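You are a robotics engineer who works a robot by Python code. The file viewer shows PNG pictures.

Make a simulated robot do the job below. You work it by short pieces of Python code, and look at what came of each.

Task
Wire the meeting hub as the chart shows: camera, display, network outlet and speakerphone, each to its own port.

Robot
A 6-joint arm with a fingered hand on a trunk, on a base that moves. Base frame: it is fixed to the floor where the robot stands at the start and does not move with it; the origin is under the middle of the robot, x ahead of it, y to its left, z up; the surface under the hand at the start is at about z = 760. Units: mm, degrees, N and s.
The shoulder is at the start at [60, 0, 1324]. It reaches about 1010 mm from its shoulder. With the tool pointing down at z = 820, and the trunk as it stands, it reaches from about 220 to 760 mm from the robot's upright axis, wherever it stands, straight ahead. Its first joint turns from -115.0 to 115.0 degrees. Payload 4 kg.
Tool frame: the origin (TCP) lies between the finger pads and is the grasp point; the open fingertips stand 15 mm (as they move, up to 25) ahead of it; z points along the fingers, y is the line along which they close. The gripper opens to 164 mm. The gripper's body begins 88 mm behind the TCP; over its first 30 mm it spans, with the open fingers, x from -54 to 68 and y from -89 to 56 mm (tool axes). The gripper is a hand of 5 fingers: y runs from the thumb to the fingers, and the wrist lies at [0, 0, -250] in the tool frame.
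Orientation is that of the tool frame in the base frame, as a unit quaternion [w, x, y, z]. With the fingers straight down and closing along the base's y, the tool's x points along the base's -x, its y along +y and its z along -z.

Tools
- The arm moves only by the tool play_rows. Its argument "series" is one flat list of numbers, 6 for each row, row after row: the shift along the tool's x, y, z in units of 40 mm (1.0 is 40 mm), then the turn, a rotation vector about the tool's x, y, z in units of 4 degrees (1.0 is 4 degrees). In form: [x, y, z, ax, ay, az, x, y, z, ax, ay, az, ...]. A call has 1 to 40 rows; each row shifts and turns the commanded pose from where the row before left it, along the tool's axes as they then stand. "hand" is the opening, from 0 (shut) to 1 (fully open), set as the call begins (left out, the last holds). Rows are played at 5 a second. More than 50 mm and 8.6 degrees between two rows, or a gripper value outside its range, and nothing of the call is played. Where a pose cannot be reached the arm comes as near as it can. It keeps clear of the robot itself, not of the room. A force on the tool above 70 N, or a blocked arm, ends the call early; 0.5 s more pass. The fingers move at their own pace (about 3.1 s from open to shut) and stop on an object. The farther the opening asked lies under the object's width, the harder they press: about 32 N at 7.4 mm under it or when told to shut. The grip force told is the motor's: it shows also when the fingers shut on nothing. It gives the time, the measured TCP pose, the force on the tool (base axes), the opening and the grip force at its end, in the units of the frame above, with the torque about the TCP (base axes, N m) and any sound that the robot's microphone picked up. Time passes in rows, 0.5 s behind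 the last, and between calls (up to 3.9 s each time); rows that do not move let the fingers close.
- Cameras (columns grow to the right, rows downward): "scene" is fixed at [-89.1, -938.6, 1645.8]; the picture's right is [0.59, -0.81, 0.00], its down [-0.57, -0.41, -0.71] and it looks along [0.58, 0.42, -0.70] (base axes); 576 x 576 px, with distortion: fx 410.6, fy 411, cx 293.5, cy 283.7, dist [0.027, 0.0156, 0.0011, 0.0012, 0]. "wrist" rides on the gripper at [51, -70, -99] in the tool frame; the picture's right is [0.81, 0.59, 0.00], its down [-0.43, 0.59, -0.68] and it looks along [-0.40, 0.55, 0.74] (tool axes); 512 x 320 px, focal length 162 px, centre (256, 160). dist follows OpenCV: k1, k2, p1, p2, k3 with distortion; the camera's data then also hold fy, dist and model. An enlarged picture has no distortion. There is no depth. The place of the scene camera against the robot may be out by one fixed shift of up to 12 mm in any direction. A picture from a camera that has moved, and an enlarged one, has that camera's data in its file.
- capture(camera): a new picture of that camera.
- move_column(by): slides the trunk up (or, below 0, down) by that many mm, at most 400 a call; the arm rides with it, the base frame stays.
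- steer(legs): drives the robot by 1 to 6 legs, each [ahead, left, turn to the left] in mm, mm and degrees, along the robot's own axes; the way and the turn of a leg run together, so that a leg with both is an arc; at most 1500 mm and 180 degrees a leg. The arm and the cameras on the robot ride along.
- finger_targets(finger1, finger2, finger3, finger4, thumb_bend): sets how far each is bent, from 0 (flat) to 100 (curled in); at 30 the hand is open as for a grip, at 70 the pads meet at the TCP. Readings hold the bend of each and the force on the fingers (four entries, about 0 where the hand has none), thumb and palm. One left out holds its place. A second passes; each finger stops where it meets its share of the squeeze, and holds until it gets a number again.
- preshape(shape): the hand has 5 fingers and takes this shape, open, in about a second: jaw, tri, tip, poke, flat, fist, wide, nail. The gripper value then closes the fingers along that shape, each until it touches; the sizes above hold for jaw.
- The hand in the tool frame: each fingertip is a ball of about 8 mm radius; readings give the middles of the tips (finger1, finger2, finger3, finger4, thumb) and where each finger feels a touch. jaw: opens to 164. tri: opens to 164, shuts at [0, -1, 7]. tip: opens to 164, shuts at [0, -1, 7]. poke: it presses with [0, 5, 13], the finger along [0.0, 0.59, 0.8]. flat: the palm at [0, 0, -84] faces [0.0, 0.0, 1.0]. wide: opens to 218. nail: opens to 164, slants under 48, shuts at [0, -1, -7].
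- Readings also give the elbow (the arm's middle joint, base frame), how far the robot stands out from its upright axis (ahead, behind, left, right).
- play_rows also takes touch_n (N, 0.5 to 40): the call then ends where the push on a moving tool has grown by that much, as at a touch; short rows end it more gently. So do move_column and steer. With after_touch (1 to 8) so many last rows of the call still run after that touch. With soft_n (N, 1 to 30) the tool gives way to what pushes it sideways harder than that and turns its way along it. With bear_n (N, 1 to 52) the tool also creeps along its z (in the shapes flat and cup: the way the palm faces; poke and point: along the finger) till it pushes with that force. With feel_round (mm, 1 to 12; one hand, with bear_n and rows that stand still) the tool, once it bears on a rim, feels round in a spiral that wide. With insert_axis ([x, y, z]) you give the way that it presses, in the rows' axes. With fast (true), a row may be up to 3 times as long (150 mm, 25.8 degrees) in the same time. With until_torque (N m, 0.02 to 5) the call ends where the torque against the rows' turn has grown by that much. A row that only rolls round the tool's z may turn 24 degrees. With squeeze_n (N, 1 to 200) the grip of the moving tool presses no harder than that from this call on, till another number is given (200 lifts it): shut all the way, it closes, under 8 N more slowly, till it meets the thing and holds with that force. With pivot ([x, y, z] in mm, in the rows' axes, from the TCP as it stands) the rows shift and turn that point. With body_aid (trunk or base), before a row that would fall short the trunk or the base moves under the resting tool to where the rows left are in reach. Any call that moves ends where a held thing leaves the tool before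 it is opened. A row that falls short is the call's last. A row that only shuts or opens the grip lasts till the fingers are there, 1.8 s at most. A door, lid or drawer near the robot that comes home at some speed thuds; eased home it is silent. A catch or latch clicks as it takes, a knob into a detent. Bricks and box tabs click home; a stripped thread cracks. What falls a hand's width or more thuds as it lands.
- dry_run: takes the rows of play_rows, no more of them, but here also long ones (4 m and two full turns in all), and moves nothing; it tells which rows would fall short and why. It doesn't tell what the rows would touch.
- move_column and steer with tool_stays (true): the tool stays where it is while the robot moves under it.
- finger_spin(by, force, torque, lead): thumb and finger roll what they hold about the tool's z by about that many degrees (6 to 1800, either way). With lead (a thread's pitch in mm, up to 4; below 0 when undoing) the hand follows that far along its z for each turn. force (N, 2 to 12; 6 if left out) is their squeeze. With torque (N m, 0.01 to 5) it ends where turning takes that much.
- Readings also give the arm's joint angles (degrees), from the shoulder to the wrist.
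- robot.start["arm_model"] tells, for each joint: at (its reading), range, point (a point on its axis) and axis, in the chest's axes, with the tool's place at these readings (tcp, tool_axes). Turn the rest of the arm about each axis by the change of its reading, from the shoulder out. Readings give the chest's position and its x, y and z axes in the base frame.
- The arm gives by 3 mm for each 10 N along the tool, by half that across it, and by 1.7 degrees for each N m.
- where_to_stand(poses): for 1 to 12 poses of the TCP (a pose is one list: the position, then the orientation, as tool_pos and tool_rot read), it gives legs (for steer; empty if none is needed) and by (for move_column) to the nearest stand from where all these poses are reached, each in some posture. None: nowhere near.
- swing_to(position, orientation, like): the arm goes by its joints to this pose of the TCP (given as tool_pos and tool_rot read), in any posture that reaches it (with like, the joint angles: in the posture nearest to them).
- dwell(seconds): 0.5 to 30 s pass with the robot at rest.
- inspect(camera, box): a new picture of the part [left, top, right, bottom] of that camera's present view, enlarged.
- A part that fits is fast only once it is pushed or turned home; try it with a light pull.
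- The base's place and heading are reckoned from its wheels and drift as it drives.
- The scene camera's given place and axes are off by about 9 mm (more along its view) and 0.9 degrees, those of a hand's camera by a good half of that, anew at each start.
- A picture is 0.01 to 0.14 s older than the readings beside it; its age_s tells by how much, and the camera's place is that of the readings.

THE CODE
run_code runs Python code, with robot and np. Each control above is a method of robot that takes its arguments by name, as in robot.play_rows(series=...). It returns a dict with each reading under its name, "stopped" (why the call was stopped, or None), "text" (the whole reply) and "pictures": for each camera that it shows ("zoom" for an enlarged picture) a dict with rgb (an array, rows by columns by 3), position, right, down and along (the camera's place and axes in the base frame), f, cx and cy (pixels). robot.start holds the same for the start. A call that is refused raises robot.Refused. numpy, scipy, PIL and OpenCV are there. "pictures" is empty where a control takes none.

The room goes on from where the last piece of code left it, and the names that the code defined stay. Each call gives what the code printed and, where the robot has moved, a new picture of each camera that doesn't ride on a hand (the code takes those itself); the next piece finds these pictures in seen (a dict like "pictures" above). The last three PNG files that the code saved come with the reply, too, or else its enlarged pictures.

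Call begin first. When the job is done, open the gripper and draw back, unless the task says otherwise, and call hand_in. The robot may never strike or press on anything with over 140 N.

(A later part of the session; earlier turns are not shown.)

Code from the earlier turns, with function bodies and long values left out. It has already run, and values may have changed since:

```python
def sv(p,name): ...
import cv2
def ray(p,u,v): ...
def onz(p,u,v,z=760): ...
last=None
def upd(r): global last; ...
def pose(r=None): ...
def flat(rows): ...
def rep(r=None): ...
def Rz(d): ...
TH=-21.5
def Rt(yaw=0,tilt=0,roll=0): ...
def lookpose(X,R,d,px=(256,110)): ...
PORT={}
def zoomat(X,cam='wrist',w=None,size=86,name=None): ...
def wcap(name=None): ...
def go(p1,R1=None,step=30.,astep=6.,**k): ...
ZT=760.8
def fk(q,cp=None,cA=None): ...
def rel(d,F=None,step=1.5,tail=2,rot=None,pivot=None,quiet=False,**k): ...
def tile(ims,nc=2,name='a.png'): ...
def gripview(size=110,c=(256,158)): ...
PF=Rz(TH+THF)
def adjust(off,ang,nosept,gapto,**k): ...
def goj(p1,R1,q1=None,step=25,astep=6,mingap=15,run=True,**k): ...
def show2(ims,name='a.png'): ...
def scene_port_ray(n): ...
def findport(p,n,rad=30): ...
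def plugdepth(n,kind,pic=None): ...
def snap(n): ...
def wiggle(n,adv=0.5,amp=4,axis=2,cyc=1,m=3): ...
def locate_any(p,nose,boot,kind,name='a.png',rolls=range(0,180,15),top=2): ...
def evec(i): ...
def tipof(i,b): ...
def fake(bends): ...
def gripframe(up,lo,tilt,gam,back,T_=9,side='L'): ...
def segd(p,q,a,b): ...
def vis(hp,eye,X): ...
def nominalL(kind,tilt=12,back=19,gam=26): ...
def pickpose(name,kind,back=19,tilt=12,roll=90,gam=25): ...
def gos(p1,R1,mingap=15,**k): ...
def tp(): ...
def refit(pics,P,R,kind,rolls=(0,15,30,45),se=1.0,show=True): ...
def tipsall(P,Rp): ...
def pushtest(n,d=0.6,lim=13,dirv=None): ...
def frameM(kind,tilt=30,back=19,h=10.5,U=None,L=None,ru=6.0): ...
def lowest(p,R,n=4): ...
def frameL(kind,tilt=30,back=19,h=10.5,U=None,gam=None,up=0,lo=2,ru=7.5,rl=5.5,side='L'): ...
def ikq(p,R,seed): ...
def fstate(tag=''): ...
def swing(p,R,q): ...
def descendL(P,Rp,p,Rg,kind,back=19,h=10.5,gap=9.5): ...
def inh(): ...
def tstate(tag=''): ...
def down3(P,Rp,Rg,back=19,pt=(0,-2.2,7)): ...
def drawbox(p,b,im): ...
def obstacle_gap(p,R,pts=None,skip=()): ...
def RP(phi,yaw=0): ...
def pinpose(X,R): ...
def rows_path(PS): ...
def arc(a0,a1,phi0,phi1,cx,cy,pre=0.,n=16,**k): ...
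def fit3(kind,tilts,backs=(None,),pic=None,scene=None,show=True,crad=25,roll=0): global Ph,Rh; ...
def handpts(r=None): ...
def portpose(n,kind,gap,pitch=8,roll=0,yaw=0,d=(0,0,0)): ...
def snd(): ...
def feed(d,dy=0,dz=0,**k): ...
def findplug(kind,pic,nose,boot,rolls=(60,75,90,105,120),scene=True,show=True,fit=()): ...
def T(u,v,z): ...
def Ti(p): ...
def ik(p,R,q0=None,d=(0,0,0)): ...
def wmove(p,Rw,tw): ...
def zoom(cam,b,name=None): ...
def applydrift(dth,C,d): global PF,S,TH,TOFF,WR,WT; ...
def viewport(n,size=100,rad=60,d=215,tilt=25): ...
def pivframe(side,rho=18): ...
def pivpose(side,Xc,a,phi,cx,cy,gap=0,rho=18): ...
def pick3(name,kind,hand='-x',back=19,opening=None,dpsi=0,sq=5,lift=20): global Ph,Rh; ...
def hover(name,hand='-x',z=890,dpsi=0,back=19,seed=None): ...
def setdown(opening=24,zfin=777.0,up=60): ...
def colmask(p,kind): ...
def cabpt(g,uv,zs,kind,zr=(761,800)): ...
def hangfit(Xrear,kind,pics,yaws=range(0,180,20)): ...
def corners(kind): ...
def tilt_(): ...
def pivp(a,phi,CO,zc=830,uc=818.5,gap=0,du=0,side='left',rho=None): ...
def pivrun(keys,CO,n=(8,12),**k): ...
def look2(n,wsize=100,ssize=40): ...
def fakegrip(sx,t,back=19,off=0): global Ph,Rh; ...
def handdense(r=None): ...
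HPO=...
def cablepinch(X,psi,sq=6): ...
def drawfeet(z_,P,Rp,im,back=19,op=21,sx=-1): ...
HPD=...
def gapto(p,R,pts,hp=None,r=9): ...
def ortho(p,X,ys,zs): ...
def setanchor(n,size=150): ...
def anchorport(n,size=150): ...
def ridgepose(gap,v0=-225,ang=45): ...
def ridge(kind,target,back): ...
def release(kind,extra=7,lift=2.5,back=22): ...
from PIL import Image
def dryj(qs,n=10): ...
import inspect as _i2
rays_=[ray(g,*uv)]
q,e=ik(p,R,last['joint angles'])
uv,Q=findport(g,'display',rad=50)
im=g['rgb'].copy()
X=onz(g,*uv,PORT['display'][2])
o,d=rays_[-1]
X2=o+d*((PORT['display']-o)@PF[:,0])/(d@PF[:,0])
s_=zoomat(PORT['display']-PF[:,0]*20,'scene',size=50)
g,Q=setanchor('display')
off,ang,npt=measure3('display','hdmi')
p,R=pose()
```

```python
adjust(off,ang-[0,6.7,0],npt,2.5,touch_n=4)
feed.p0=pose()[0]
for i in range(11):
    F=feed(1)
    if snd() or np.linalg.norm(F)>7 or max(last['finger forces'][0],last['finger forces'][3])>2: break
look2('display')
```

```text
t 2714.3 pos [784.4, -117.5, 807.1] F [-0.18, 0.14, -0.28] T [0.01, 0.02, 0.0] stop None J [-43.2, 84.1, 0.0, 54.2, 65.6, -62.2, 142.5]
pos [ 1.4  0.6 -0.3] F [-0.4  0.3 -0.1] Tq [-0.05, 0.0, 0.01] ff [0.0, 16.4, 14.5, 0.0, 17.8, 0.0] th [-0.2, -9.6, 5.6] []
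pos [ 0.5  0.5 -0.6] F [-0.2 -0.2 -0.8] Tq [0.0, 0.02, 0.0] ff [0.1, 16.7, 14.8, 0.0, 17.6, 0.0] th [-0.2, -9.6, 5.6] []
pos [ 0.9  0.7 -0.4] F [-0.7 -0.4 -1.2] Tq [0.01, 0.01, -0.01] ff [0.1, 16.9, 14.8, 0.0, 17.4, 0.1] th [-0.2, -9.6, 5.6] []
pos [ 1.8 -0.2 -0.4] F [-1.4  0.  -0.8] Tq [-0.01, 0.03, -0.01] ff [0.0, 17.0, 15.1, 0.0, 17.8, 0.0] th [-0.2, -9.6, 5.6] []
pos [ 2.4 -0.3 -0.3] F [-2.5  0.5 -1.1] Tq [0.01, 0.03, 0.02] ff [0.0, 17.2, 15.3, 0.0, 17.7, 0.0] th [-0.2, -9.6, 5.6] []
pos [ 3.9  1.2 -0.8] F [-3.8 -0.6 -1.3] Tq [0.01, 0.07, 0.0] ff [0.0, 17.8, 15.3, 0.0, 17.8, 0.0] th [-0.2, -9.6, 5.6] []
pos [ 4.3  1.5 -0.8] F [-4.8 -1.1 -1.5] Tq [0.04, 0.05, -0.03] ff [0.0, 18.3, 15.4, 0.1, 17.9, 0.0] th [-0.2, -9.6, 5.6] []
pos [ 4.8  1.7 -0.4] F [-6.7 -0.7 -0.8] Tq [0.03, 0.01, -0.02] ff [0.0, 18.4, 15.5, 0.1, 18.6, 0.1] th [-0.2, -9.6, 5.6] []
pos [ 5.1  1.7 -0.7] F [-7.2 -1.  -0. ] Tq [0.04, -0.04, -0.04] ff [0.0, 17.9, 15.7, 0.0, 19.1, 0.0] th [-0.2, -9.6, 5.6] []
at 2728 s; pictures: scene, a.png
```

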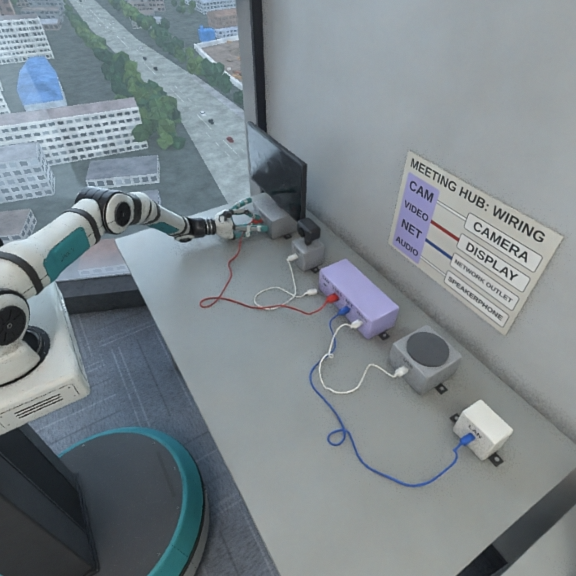

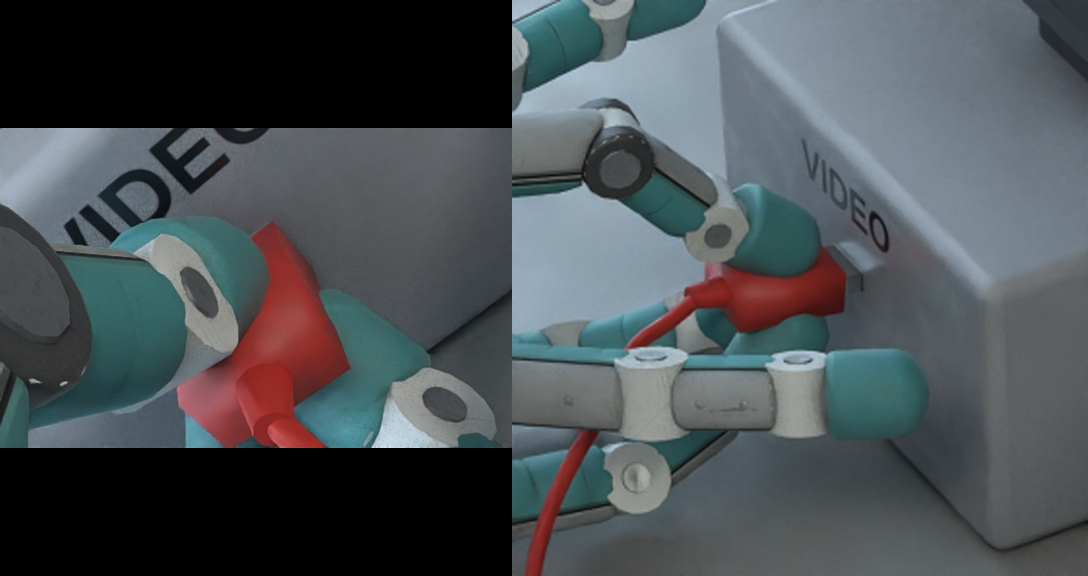

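```python
for i in range(12):
    F=feed(1,dy=float(np.clip(F[1]*0.15,-0.3,0.3)))
    if snd() or np.linalg.norm(F)>17 or max(last['finger forces'][0],last['finger forces'][3])>3: break
look2('display')
```

```text
pos [ 5.5  2.3 -1.7] F [-8.2 -1.1 -0.6] Tq [-0.0, 0.01, -0.03] ff [0.0, 18.1, 16.1, 0.1, 19.1, 0.0] th [-0.2, -9.6, 5.6] []
pos [ 5.7  2.4 -2. ] F [-9.8 -0.8  0.4] Tq [-0.0, 0.01, -0.06] ff [0.1, 18.0, 16.0, 0.0, 19.9, 0.0] th [-0.2, -9.6, 5.6] []
pos [ 6.1  2.8 -0.7] F [-12.6  -1.2  -0.8] Tq [-0.01, -0.05, -0.07] ff [0.1, 18.9, 16.5, 0.0, 19.6, 0.0] th [-0.2, -9.6, 5.6] []
pos [ 6.3  2.6 -1. ] F [-12.   -0.9   0. ] Tq [-0.03, -0.04, -0.06] ff [0.0, 18.6, 16.2, 0.1, 20.2, 0.0] th [-0.2, -9.6, 5.6] []
pos [ 7.8  2.  -0.6] F [-13.8  -0.9  -0.5] Tq [-0.01, -0.01, -0.06] ff [0.1, 19.4, 18.4, 0.0, 21.1, 0.0] th [0.6, -8.9, 5.5] []
pos [ 8.2  2.2 -0.7] F [-14.7  -1.1  -0.6] Tq [-0.01, -0.02, -0.06] ff [0.1, 18.8, 18.7, 0.0, 21.3, 0.0] th [0.6, -8.9, 5.5] []
pos [ 8.2  2.2 -0.7] F [-14.3  -1.3  -0.6] Tq [0.02, -0.01, -0.09] ff [0.1, 18.7, 18.6, 0.0, 21.4, 0.0] th [0.6, -8.9, 5.5] []
pos [ 8.1  0.3 -2.1] F [-15.9  -0.4  -0.2] Tq [-0.04, 0.01, -0.05] ff [0.0, 18.9, 18.9, 0.0, 21.7, 0.0] th [0.6, -8.9, 5.5] []
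pos [12.   0.5 -3.2] F [-12.1  -0.2  -0.1] Tq [-0.0, -0.02, -0.04] ff [0.0, 17.8, 18.3, 0.0, 21.1, 0.1] th [0.6, -8.9, 5.5] ['heard: snap']
at 2742 s; pictures: scene, a.png
```

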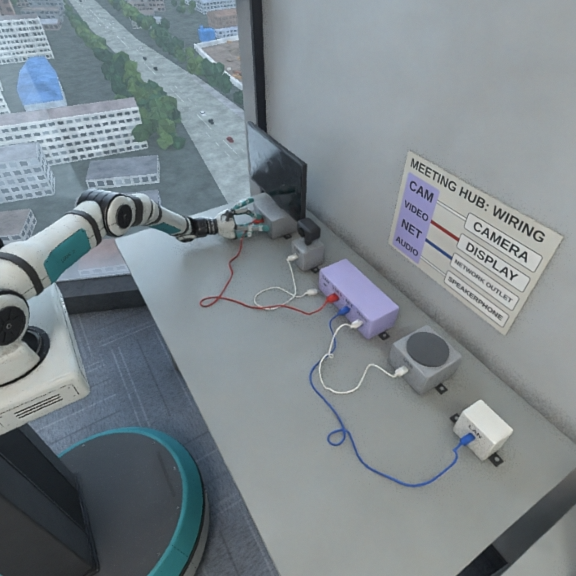

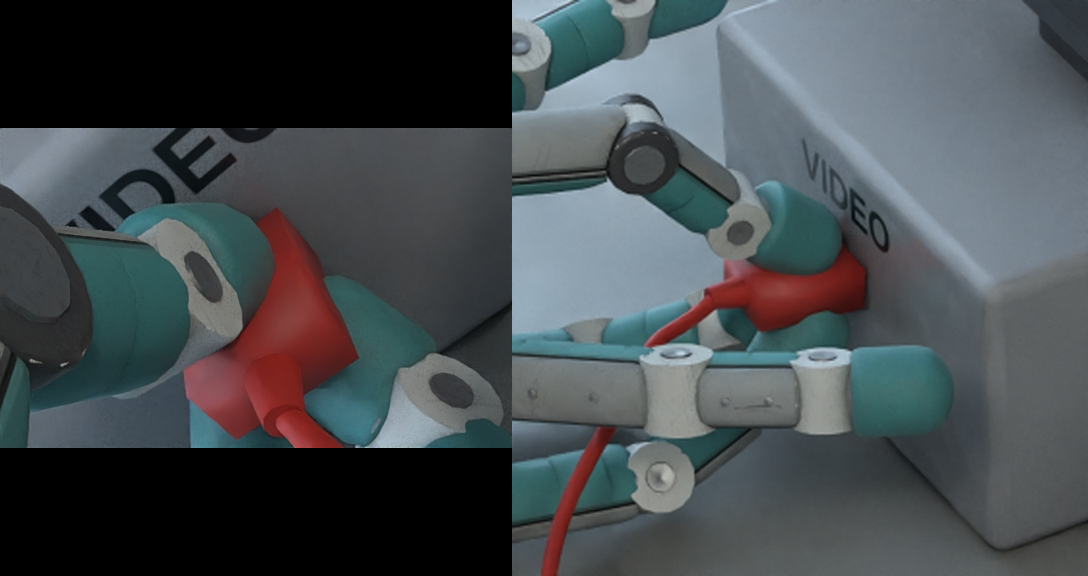

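```python
for i in range(3):
    F=feed(1)
    if np.linalg.norm(F)>16: break
s1=zoomat(PORT['display']-PF[:,0]*12,'scene',size=40)
F=feed(-4); F=feed(-3)
for i in range(12):
    if F[0]>2.8: break
    F=feed(-1)
s2=zoomat(PORT['display']-PF[:,0]*12,'scene',size=40)
tile([s1['rgb'],s2['rgb']])
```

```text
pos [12.2  0.5 -3.4] F [-14.3  -1.7   0.4] Tq [0.01, 0.01, -0.05] ff [0.1, 18.2, 18.4, 0.1, 21.6, 0.2] th [0.6, -8.9, 5.5] []
pos [12.3  0.6 -3.4] F [-15.3  -2.2   0.2] Tq [-0.0, -0.02, -0.01] ff [0.0, 18.2, 18.4, 0.1, 21.6, 0.3] th [0.6, -8.9, 5.5] []
pos [13.2  1.3 -2.3] F [-17.7  -3.3   0.3] Tq [0.02, -0.05, -0.01] ff [0.0, 20.2, 18.2, 0.0, 22.6, 0.4] th [0.6, -8.9, 5.5] []
pos [12.7  1.1 -2.3] F [-8.3 -2.1  0.1] Tq [0.03, 0.0, -0.03] ff [0.1, 18.7, 17.4, 0.0, 20.8, 0.4] th [0.6, -8.9, 5.5] []
pos [11.   0.5 -2.4] F [-2.  -1.  -1.3] Tq [0.03, -0.01, 0.0] ff [0.0, 17.6, 16.8, 0.0, 18.9, 0.2] th [0.6, -8.9, 5.5] []
pos [10.6  0.1 -2.1] F [ 1.4  0.9 -1.8] Tq [0.04, 0.03, 0.01] ff [0.0, 16.4, 16.2, 0.0, 17.7, 0.0] th [0.6, -8.9, 5.5] []
pos [10.8 -0.2 -1.9] F [ 3.3  1.7 -2.2] Tq [-0.01, 0.07, 0.06] ff [0.0, 16.3, 15.3, 0.0, 17.0, 0.0] th [0.6, -8.9, 5.5] []
at 2754 s; pictures: scene, a.png
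```

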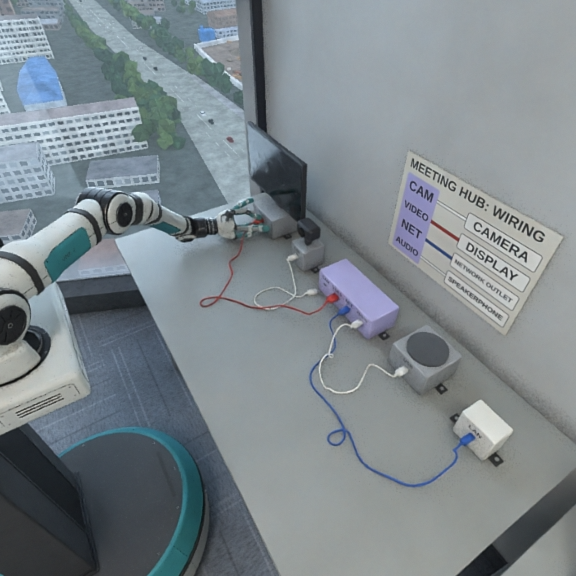

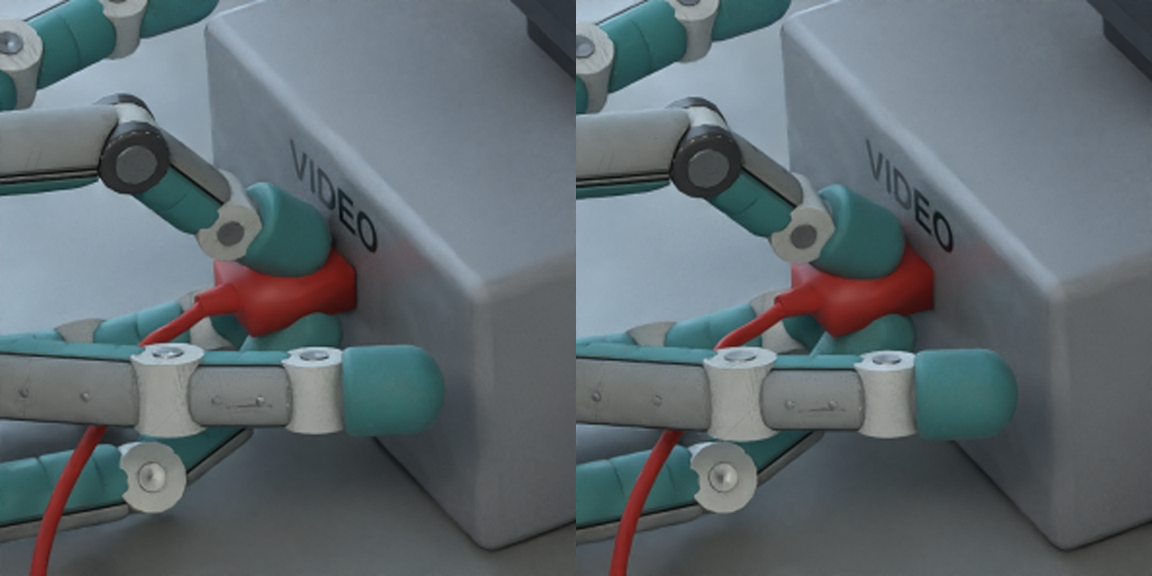

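```python
F=feed(1.5,dy=0.5,dz=-0.5)
release('hdmi')
look2('display',wsize=170,ssize=70)
```

```text
pos [11.2  0.  -2.3] F [-0.3  0.4  0.7] Tq [0.01, 0.01, 0.07] ff [0.0, 17.3, 14.7, 0.1, 19.2, 0.3] th [0.6, -8.9, 5.5] []
open tip w 17.4 gf 0.2 b [12.0, 66.0, 66.0, 11.0, 66.0] F [0.0, 0.0, 0.0, 0.0, 1.0] tips [10.1, 14.1, 5.7] [-9.1, 13.2, 6.2] [-0.2, -15.9, 6.4] touch [None, None, None, None, [-5.1, -17.1, 16.1]]
[-0.4, 0.0, 0.3] [0.0, -0.02, 0.02]
t 2760.6 pos [777.2, -109.5, 809.9] F [-0.21, -0.1, 0.13] T [0.0, 0.0, 0.02] stop None J [-43.9, 81.5, 0.0, 57.4, 67.6, -60.9, 142.3]
at 2761 s; pictures: scene, a.png
```

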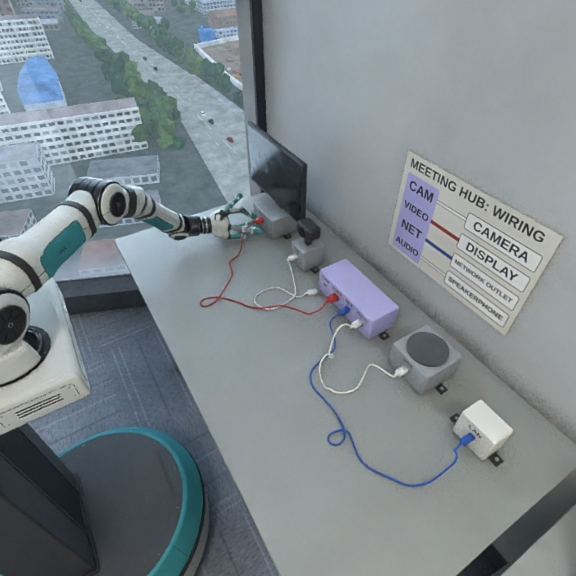

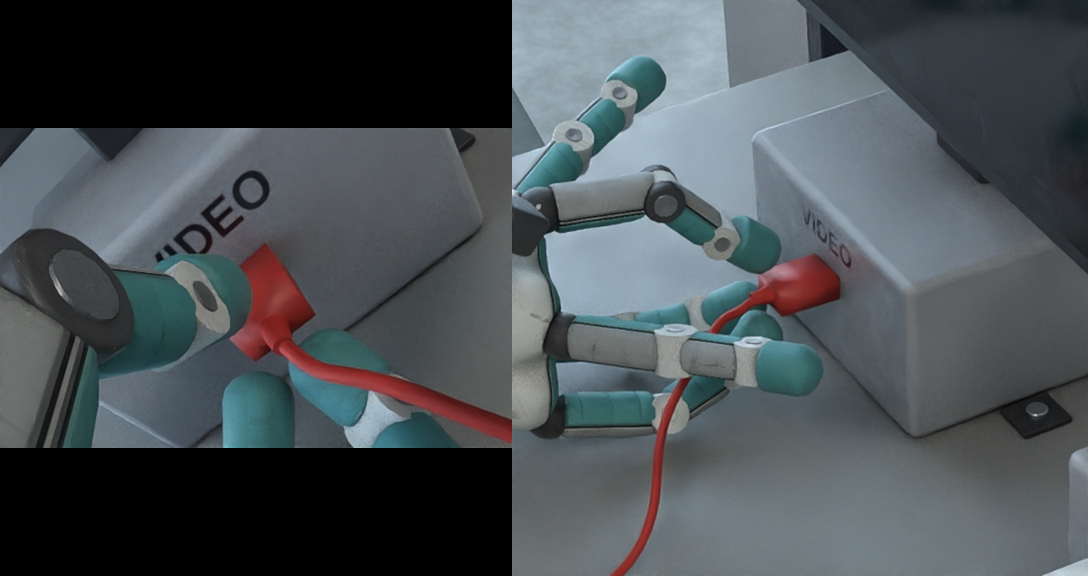

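```python
rel([-18,14,0],PF,step=3,touch_n=3)
rel([-35,30,3],PF,step=5,touch_n=3)
look2('display',wsize=260,ssize=100); tstate()
```

```text
t 2762.8 pos [764.6, -89.8, 807.6] F [-0.36, -0.02, -0.12] T [-0.02, -0.03, 0.0] stop None J [-45.9, 81.1, 0.0, 58.3, 69.1, -62.3, 142.2]
t 2765.4 pos [743.6, -48.7, 809.8] F [0.26, -0.23, 0.17] T [-0.01, 0.03, 0.0] stop None J [-50.0, 80.6, 0.0, 59.0, 72.6, -64.9, 141.4]
Traceback (most recent call last):
  File "code217", line 4, in look2
    g=gripview(wsize,(int(round(c[0])),int(round(c[1]))))
  File "code40", line 15, in gripview
    p=dict(zoom('wrist',[c[0]-size/2,c[1]-size*5/16,c[0]+size/2,c[1]+size*5/16])); p['tool']=pose(); return p
           ~~~~^^^^^^^^^^^^^^^^^^^^^^^^^^^^^^^^^^^^^^^^^^^^^^^^^^^^^^^^^^^^^^^^^
  File "code173", line 14, in zoom
    p=_zoom(cam,b,name); return corr(p,DC) if cam=='wrist' else wmove(corr(p,DS),WR,WT)
  File "code3", line 23, in zoom
    p=robot.inspect(camera=cam,box=[int(x) for x in b])['pictures']['zoom']
      ~~~~~~~~~~~~~^^^^^^^^^^^^^^^^^^^^^^^^^^^^^^^^^^^^
Refused: -3 is not a number from 0 to 320
at 2765 s; pictures: scene
```

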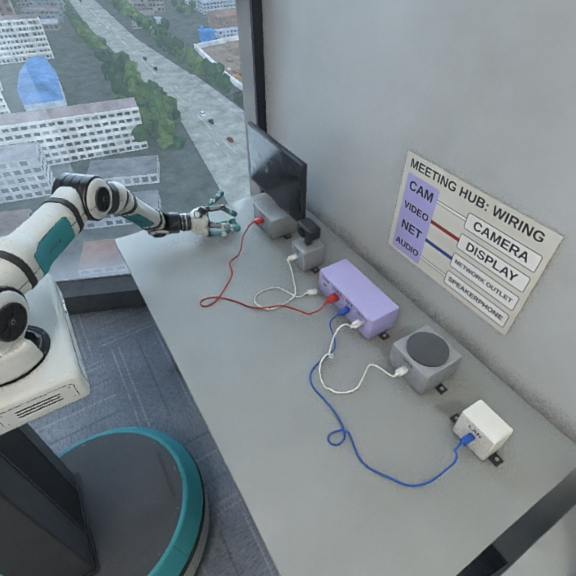

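```python
p,R=pose()
gos(p+PF@np.array([-25,0,110.]),R,step=15,mingap=0)
s2=zoomat(PORT['display']-PF[:,0]*12,'scene',size=40); sv(s2,'b.png')
q1=np.array([-26,22,0,112,61,-25,130.]); p1,R1=fk(q1); print(Ti(p1).round())
goj(p1,R1,q1=q1)
for qq in ([-24,20,0,112,15,-12,100],[-20,20,0,112,0,12,60],[-12,25,0,110,0,40,0]):
    print(Ti(fk(np.array(qq,float))[0]).round())
```

```text
t 2767.6 pos [720.2, -40.9, 921.6] F [-0.3, -1.2, -0.2] T [0.03, -0.04, -0.03] stop None J [-51.6, 63.2, 0.0, 75.2, 74.5, -65.6, 139.9]
   err [-0.2 -1.5  1.8] [-0.   0.1 -0.1]
[ 714.  -15. 1052.]
goj to [-26.  22.   0. 112.  61. -25. 130.] rows 13 gap (93.5, 'thtip', 'screen')
t 2770.8 pos [656.5, -263.2, 1051.6] F [-0.38, -0.18, -0.21] T [0.02, -0.01, 0.0] stop None J [-26.1, 21.8, 0.0, 112.5, 59.9, -25.3, 131.3]
   err [ 0.7  1.3 -0.8]
[ 704.   39. 1063.]
[652. -18. 987.]
[ 569. -126.  909.]
at 2771 s; pictures: scene, b.png
```

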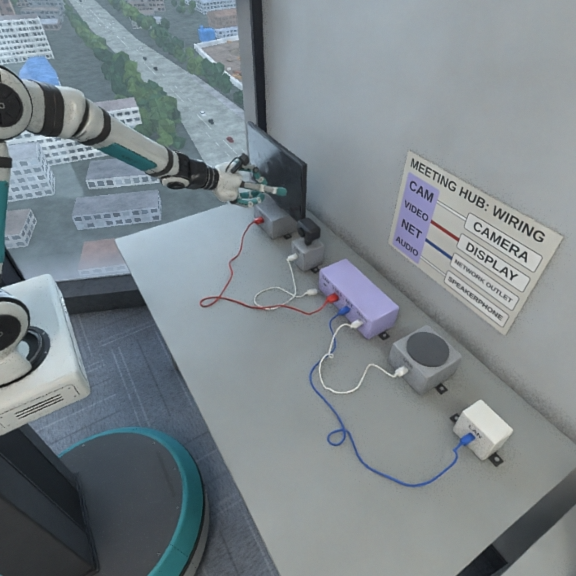

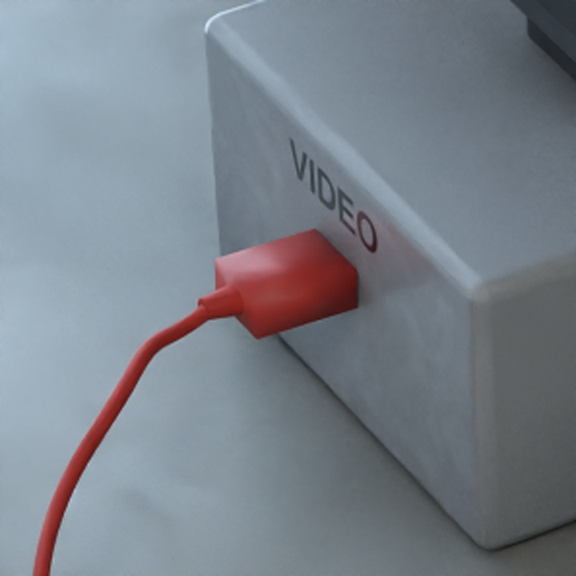

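```python
rows=dryj([[-22,20,0,116,15,-12,100],[-18,20,0,116,0,12,60],[-10,22,0,108,0,40,0]],n=12)
t=robot.dry_run(series=flat(rows))['text']; print(t)
if t.startswith('every'):
    upd(robot.play_rows(series=flat(rows+[[0]*6]*2))); rep(); print(Ti(pose()[0]))
z1=zoomat(T(710,-170,770),'scene',size=100); sv(z1,'a.png')
```

```text
every row is in reach
fingertips at the last pose, as now bent (base frame): [[487.0, -222.0, 953.0], [518.0, -332.0, 945.0], [514.0, -352.0, 945.0], [443.0, -443.0, 953.0], [486.0, -336.0, 939.0]]
t 2778.6 pos [501.1, -339.6, 949.1] F [-0.05, -0.49, 0.19] T [-0.02, -0.01, 0.01] stop None J [-9.6, 21.9, 0.0, 108.1, 0.5, 40.2, -0.9]
[ 598.1 -141.5  949.1]
at 2779 s; pictures: scene, a.png
```

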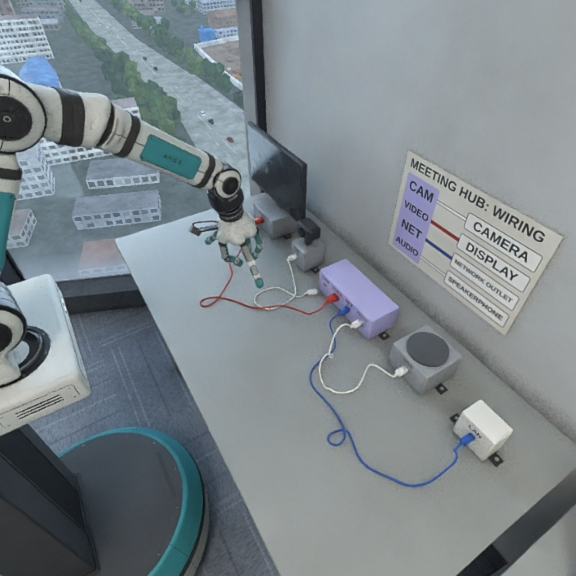

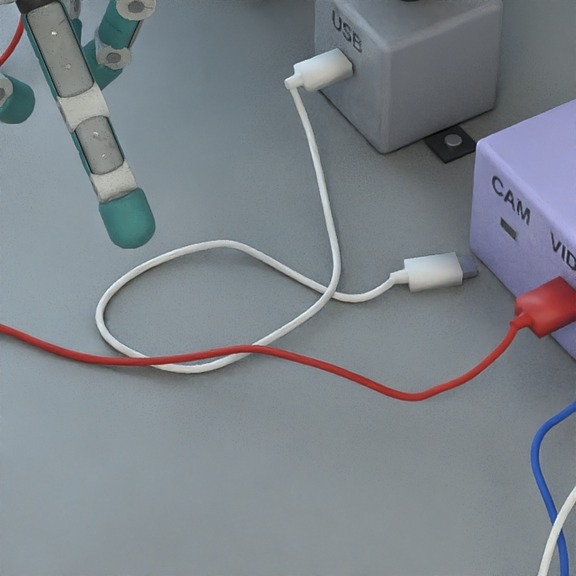

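```python
Xw=onz(z1,432,272,767); print(Ti(Xw))
R=Rt(-90); p=lookpose(Xw+Rz(TH)@[-25,0,0],R,200,px=(256,95)); print(Ti(p),obstacle_gap(p,R))
q1=ikq(p,R,last['joint angles']); goj(p,R,q1=q1)
w=wcap(); z_=zoomat(Xw+Rz(TH)@[-40,10,0],'wrist',w=w,size=230); z2=zoomat(Xw,'wrist',w=w,size=86)
Image.fromarray(cv2.resize(z_['rgb'],None,fx=2,fy=2,interpolation=cv2.INTER_CUBIC)).save('a.png')
s2=zoomat(Xw,'scene',size=40); show2([z2['rgb'],s2['rgb']],'b.png')
```

```text
[ 783.  -193.3  767. ]
[ 768.8 -202.6  853.9] (21.0, 'f2tip', 'hub')
goj to [-2. 62.  0. 54. -0. 64.  3.] rows 10 gap (21.0, 'f2tip', 'hub')
t 2781.2 pos [638.3, -458.6, 853.4] F [0.23, 0.13, -0.47] T [0.03, 0.0, -0.04] stop None J [-2.5, 61.1, 0.0, 55.1, -0.4, 63.7, 3.1]
   err [ 0.7  0.4 -0.5]
at 2781 s; pictures: scene, a.png, b.png
```

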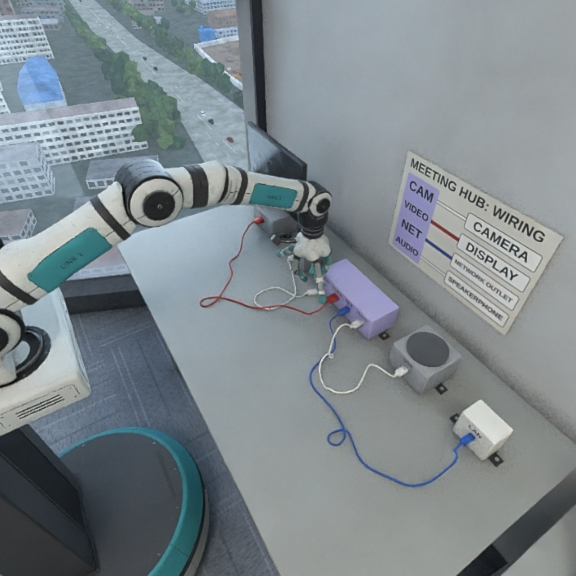

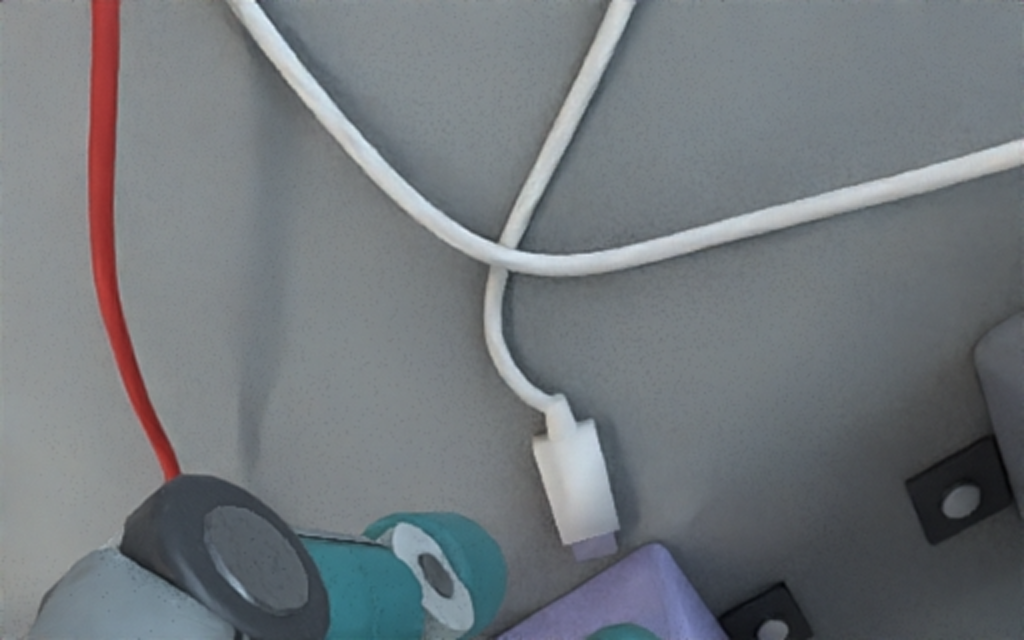

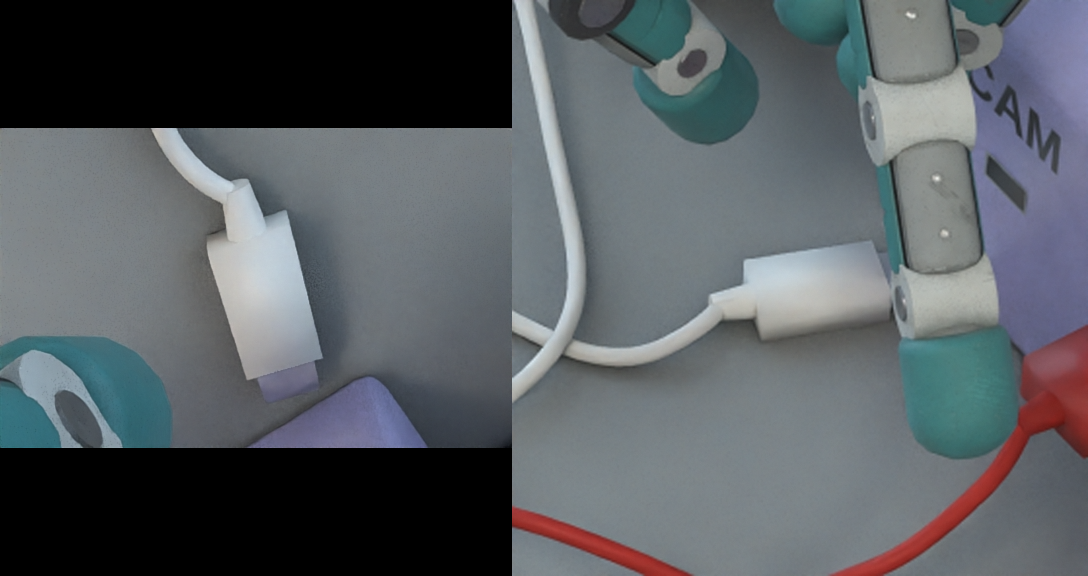

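```python
for nm,uv in [('nose',(597,553)),('boot',(557,400)),('s1',(520,385)),('s2',(493,320)),('cross',(505,258)),('l1',(530,195)),('l2',(560,140)),('l3',(590,80)),('l4',(620,10)),('o1',(400,190)),('o2',(300,80)),('o3',(650,250)),('o4',(800,205)),('o5',(1000,155))]:
    print(nm,Ti(onz(z_,uv[0]/2,uv[1]/2,763)).round(1))
print(HPO.keys() if isinstance(HPO,dict) else HPO)
w=wcap(); Image.fromarray(cv2.resize(w['rgb'],None,fx=2,fy=2,interpolation=cv2.INTER_CUBIC)).save('a.png')
```

```text
nose [ 807.8 -201.1  763. ]
boot [ 764.8 -186.   763. ]
s1 [ 756.3 -191.3  763. ]
s2 [ 740.8 -187.8  763. ]
cross [ 732.6 -178.1  763. ]
l1 [ 726.6 -167.   763. ]
l2 [ 722.8 -156.8  763. ]
l3 [ 718.7 -147.   763. ]
l4 [ 713.8 -137.4  763. ]
o1 [ 709.6 -188.3  763. ]
o2 [ 685.2 -192.   763. ]
o3 [ 750.4 -151.5  763. ]
o4 [ 762.3 -121.9  763. ]
o5 [778.6 -85.7 763. ]
dict_keys(['f1tip', 'f1dip', 'f1pip', 'f1mcp', 'f2tip', 'f2dip', 'f2pip', 'f2mcp', 'f3tip', 'f3dip', 'f3pip', 'f3mcp', 'f4tip', 'f4dip', 'f4pip', 'f4mcp', 'thtip', 'thdip', 'thpip', 'thmcp', 'palm0', 'palm30', 'palm60', 'palm90', 'palm120', 'palm150', 'palm180', 'palm210', 'palm240', 'palm270', 'palm300', 'palm330', 'cam', 'palm', 'wrist', 'f1L0_0.25', 'f1L0_0.5', 'f1L0_0.75', 'f1L1_0.25', 'f1L1_0.5', 'f1L1_0.75', 'f1L2_0.25', 'f1L2_0.5', 'f1L2_0.75', 'f2L0_0.25', 'f2L0_0.5', 'f2L0_0.75', 'f2L1_0.25', 'f2L1_0.5', 'f2L1_0.75', 'f2L2_0.25', 'f2L2_0.5', 'f2L2_0.75', 'f3L0_0.25', 'f3L0_0.5', 'f3L0_0.75', 'f3L1_0.25', 'f3L1_0.5', 'f3L1_0.75', 'f3L2_0.25', 'f3L2_0.5', 'f3L2_0.75', 'f4L0_0.25', 'f4L0_0.5', 'f4L0_0.75', 'f4L1_0.25', 'f4L1_0.5', 'f4L1_0.75', 'f4L2_0.25', 'f4L2_0.5', 'f4L2_0.75', 'thL0_0.25', 'thL0_0.5', 'thL0_0.75', 'thL1_0.25', 'thL1_0.5', 'thL1_0.75', 'thL2_0.25', 'thL2_0.5', 'thL2_0.75'])
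at 2781 s; pictures: a.png
```

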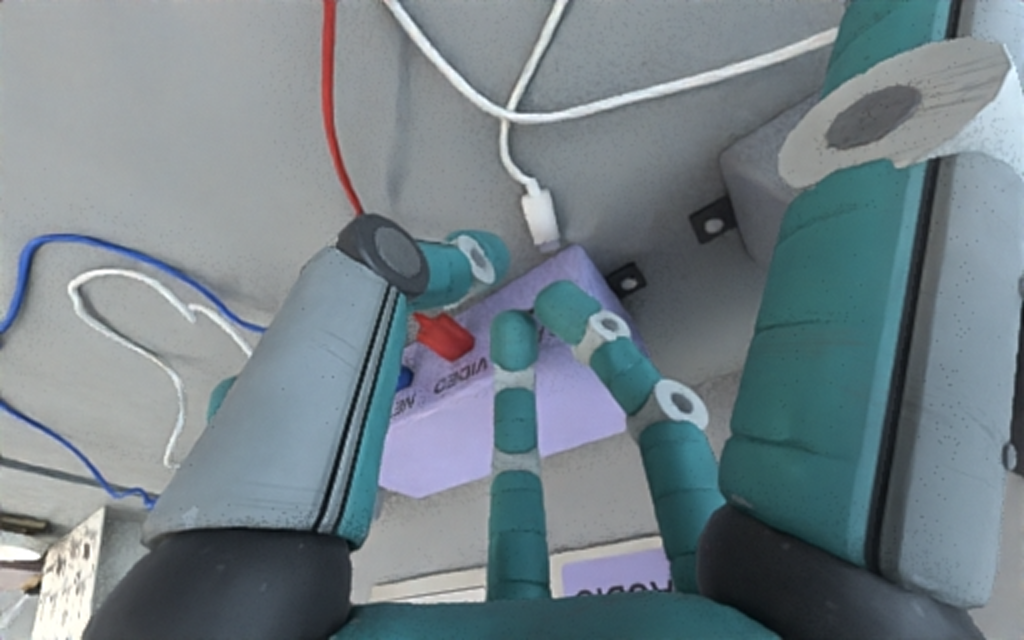

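```python
for uv in [(530,195),(560,140),(575,110),(590,80),(615,20),(650,250),(400,190)]:
    X,v=cabpt(z_,(uv[0]/2,max(uv[1]/2,11)),z1,'usb',zr=(760,785)); print(uv,Ti(X).round(1),v)
zr_=zoomat(T(700,-230,780),'wrist',w=w,size=260)
for uv in [(105,60),(105,200),(125,350),(160,440)]:
    X,v=cabpt(z_,(uv[0]/2,max(uv[1]/2,11)),z1,'hdmi',zr=(760,815)); print('red',uv,Ti(X).round(1),v)
p,R=pose(); gos(p+PF@np.array([-45,50,10.]),Rt(-67),step=15)
upd(robot.preshape(shape='nail')); upd(robot.play_rows(series=[0]*6*14,hand=16/164,squeeze_n=6)); tstate()
print(last['fingertips'])
HN=handdense()
for psi in (-60,-67,-75):
    p=T(721,-152,ZT+3); R=Rt(psi); print(psi,obstacle_gap(p,R,HN,skip=('table',)),Ti(p+R@HN['f4tip'][0]).round(),Ti(p+R@HN['f1tip'][0]).round())
```

```text
(530, 195) [ 726.2 -166.5  765. ] 0.7
(560, 140) [ 722.4 -156.9  764.5] 0.67
(575, 110) [ 720.1 -152.1  765.5] 0.68
(590, 80) [ 718.  -147.1  765.5] 0.68
(615, 20) [ 714.3 -139.2  766.5] 0.7
(650, 250) [ 745.8 -152.   783. ] 0.75
(400, 190) [ 709.7 -187.1  770. ] 0.76
red (105, 60) [ 667.3 -211.1  788.5] 0.8
red (105, 200) [ 678.2 -227.4  791.5] 0.79
red (125, 350) [ 694.9 -248.2  788.5] 0.8
red (160, 440) [ 711.8 -264.4  780. ] 0.81
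t 2782.5 pos [614.2, -396.6, 863.9] F [-0.4, -0.2, 0.8] T [-0.03, 0.01, -0.01] stop None J [-6.9, 52.4, 0.0, 69.6, -0.2, 57.7, -15.5]
   err [-0.8 -1.1  0.5] [-0.2  0.1 -0.1]
 nail w 16.2 gf 0.1 b [0.0, 72.0, 72.0, 0.0, 60.0] F [0.1, 0.0, 0.0, 0.1, 0.0] tips [10.5, 12.9, -7.2] [-10.3, 13.3, -7.5] [0.0, -15.9, -7.3] touch [None, None, None, None, None]
[[111.7, -35.7, -9.6], [10.5, 12.9, -7.2], [-10.3, 13.3, -7.5], [-112.8, -36.0, -11.5], [0.0, -15.9, -7.3]]
-60 (42.9, 'f3L2_0.75', 'hub') [ 746. -268.  775.] [634. -73. 773.]
-67 (41.0, 'f3L2_0.75', 'hub') [ 732. -270.  775.] [644. -63. 773.]
-75 (40.3, 'f3L2_0.75', 'hub') [ 715. -270.  775.] [658. -53. 773.]
at 2789 s; pictures: scene, 2758_zoom.png
```

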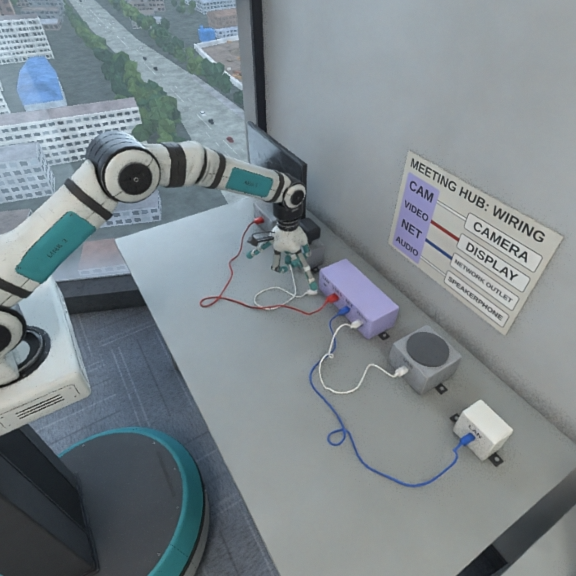

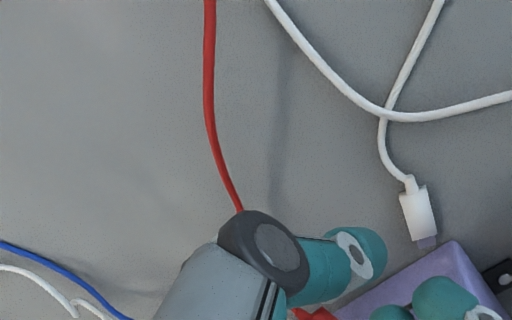

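```python
X=T(717.3,-145.5,ZT)
Rg=Rt(-72); go(X+[0,0,60]-Rg@np.array([0,-1.2,0]),Rg,step=12)
cablepinch(X,-72)
w=wcap(); z1=zoomat(T(720,-170,780),'scene',size=100); show2([w['rgb'],z1['rgb']])
```

```text
t 2790.7 pos [611.9, -387.7, 821.8] F [0.4, -0.1, 0.7] T [0.0, 0.0, -0.05] stop None J [-7.4, 55.3, 0.0, 71.0, 0.5, 53.2, -10.9]
   err [ 0.2 -0.6  1. ] [ 0.2 -0.4  0.4]
t 2796.0 pos [611.1, -387.3, 760.0] F [0.6, -0.7, 2.5] T [-0.02, 0.01, 0.07] stop None J [-7.5, 62.0, 0.0, 68.5, -0.2, 49.5, -10.0]
down nail w 16.3 gf 0.0 b [0.0, 72.0, 72.0, 0.0, 60.0] F [0.0, 0.2, 0.0, 0.0, 1.5] tips [10.5, 12.9, -7.2] [-10.3, 13.3, -7.5] [0.0, -15.9, -7.3] touch [None, None, None, None, [0.0, -15.7, 0.3]]
shut nail w 0.0 gf 6.2 b [14.0, 74.0, 74.0, 11.0, 65.0] F [2.5, 3.0, 0.1, 0.0, 0.1] tips [6.1, 5.4, -4.9] [-5.4, 5.7, -4.4] [0.2, -7.9, -4.8] touch [[104.1, -33.4, 3.6], [0.0, 4.1, 1.4], None, None, None]
[0.9, -0.1, 9.5]
up nail w 0.0 gf 6.3 b [27.0, 74.0, 74.0, 18.0, 65.0] F [0.0, 0.1, 0.2, 0.0, 0.1] tips [4.4, 4.0, -4.1] [-5.4, 5.7, -4.4] [0.2, -7.9, -4.8] touch [None, None, None, None, None]
at 2801 s; pictures: scene, a.png
```

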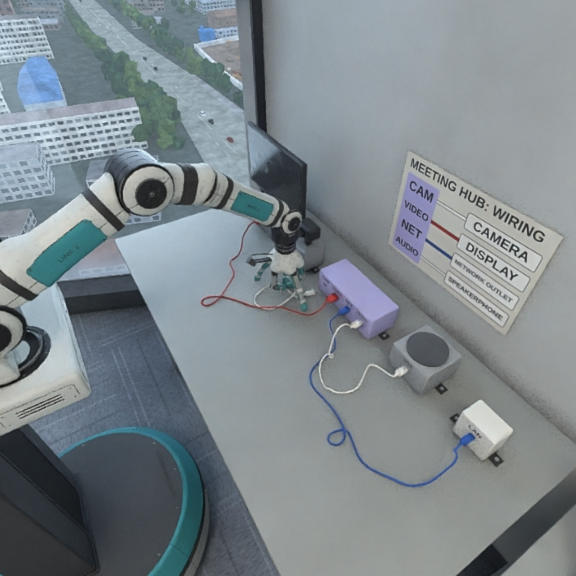

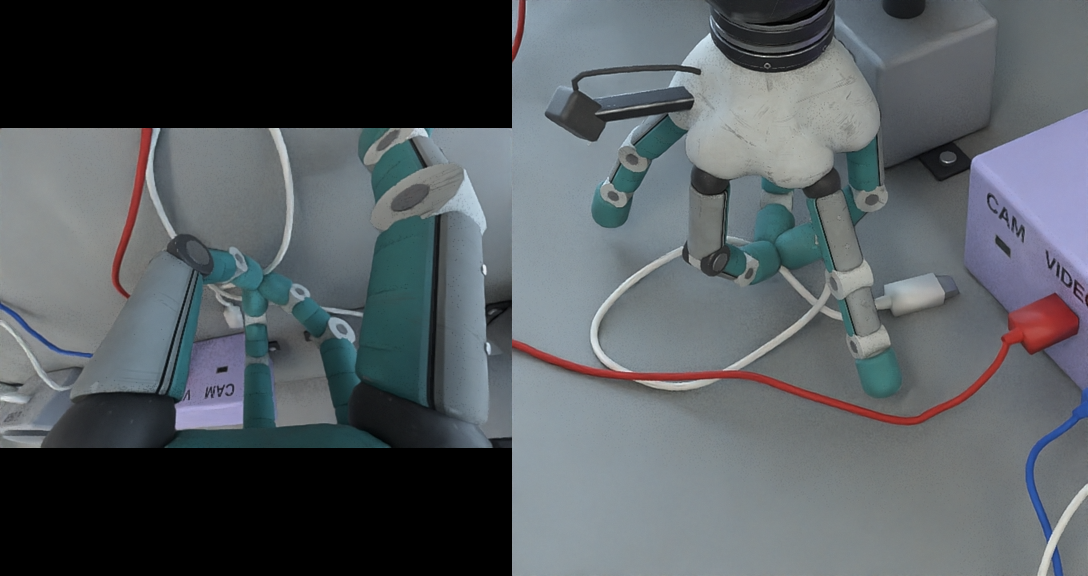

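```python
g=gripview(120,(252,150)); s2=zoomat(pose()[0],'scene',size=40); show2([g['rgb'],s2['rgb']]); print(Ti(pose()[0]))
```

```text
[ 719.5 -147.4  786. ]
at 2801 s; pictures: a.png
```

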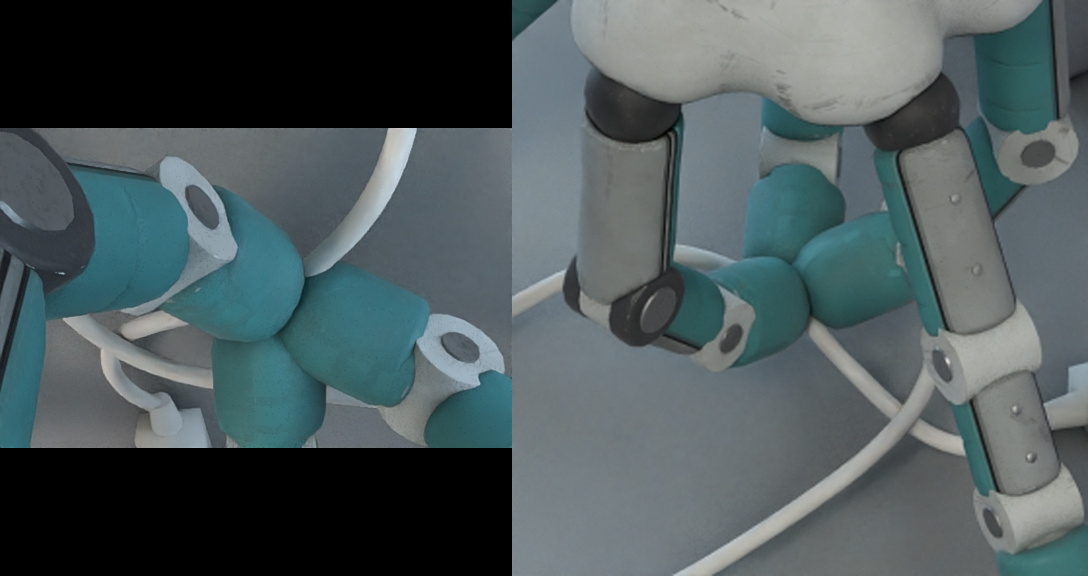

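```python
rel([-30,50,8],PF,step=5,touch_n=4)
z0=zoomat(T(710,-130,780),'scene',size=100)
rel([-15,45,12],PF,step=5,touch_n=4)
z1=zoomat(T(710,-130,780),'scene',size=100); tile([z0['rgb'],z1['rgb']]); tstate(); w=wcap(); sv(w,'b.png')
```

```text
t 2803.6 pos [603.0, -331.2, 792.2] F [0.04, -0.14, 0.22] T [0.02, 0.01, 0.01] stop None J [-12.2, 55.4, 0.0, 75.9, -0.1, 48.6, -5.2]
t 2806.2 pos [605.5, -283.7, 805.1] F [0.04, 0.31, -0.35] T [-0.03, 0.0, -0.01] stop None J [-16.4, 53.7, 0.0, 76.9, -0.1, 49.3, -1.1]
 nail w 0.0 gf 6.4 b [27.0, 74.0, 74.0, 18.0, 65.0] F [0.1, 0.0, 0.0, 0.0, 0.1] tips [4.4, 4.0, -4.1] [-5.4, 5.7, -4.4] [0.2, -7.9, -4.8] touch [None, None, None, None, None]
at 2806 s; pictures: scene, a.png, b.png
```

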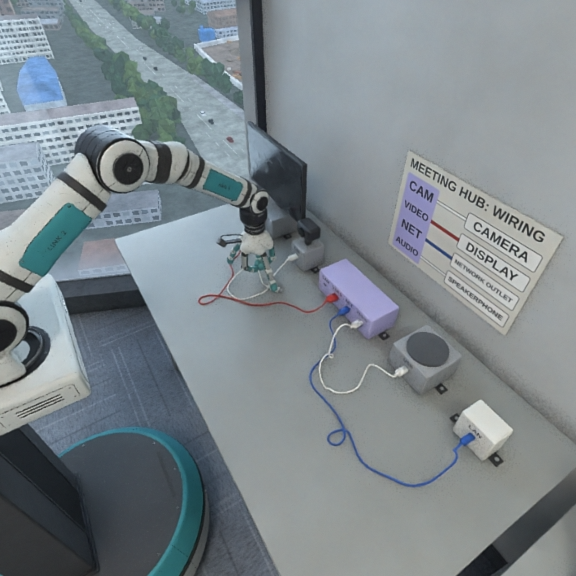

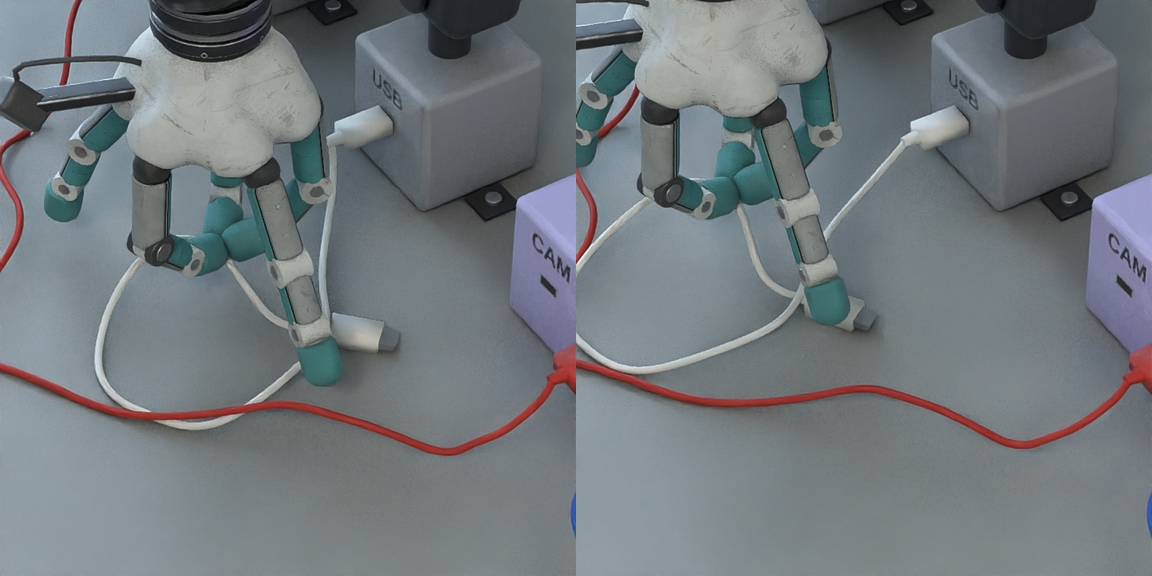

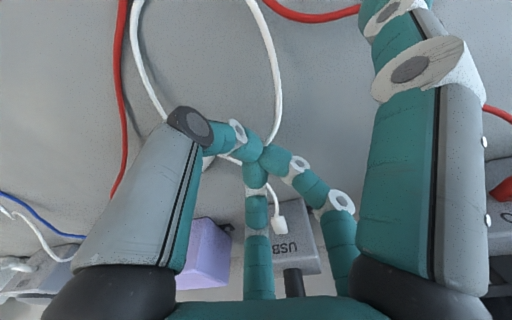

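```python
rel([0,0,40],PF,step=5,touch_n=3)
z0=zoomat(T(690,-90,800),'scene',size=100)
rel([0,5,45],PF,step=5,touch_n=3)
z1=zoomat(T(690,-90,800),'scene',size=100); tile([z0['rgb'],z1['rgb']]); tstate(); w=wcap(); sv(w,'b.png'); print(Ti(pose()[0]))
```

```text
t 2808.4 pos [605.3, -285.1, 844.7] F [-0.03, 0.34, -0.03] T [0.03, 0.02, -0.03] stop None J [-16.4, 49.9, 0.0, 77.4, 0.0, 52.6, -1.2]
t 2811.0 pos [605.3, -280.7, 889.2] F [0.26, 0.14, -0.24] T [-0.03, -0.01, 0.02] stop None J [-16.8, 46.0, 0.0, 77.2, 0.0, 56.8, -0.8]
 nail w 0.0 gf 6.0 b [27.0, 74.0, 74.0, 18.0, 65.0] F [0.0, 0.0, 0.0, 0.0, 0.0] tips [4.4, 4.0, -4.1] [-5.4, 5.7, -4.4] [0.2, -7.9, -4.8] touch [None, None, None, None, None]
[673.5 -48.5 889.2]
at 2811 s; pictures: scene, a.png, b.png
```

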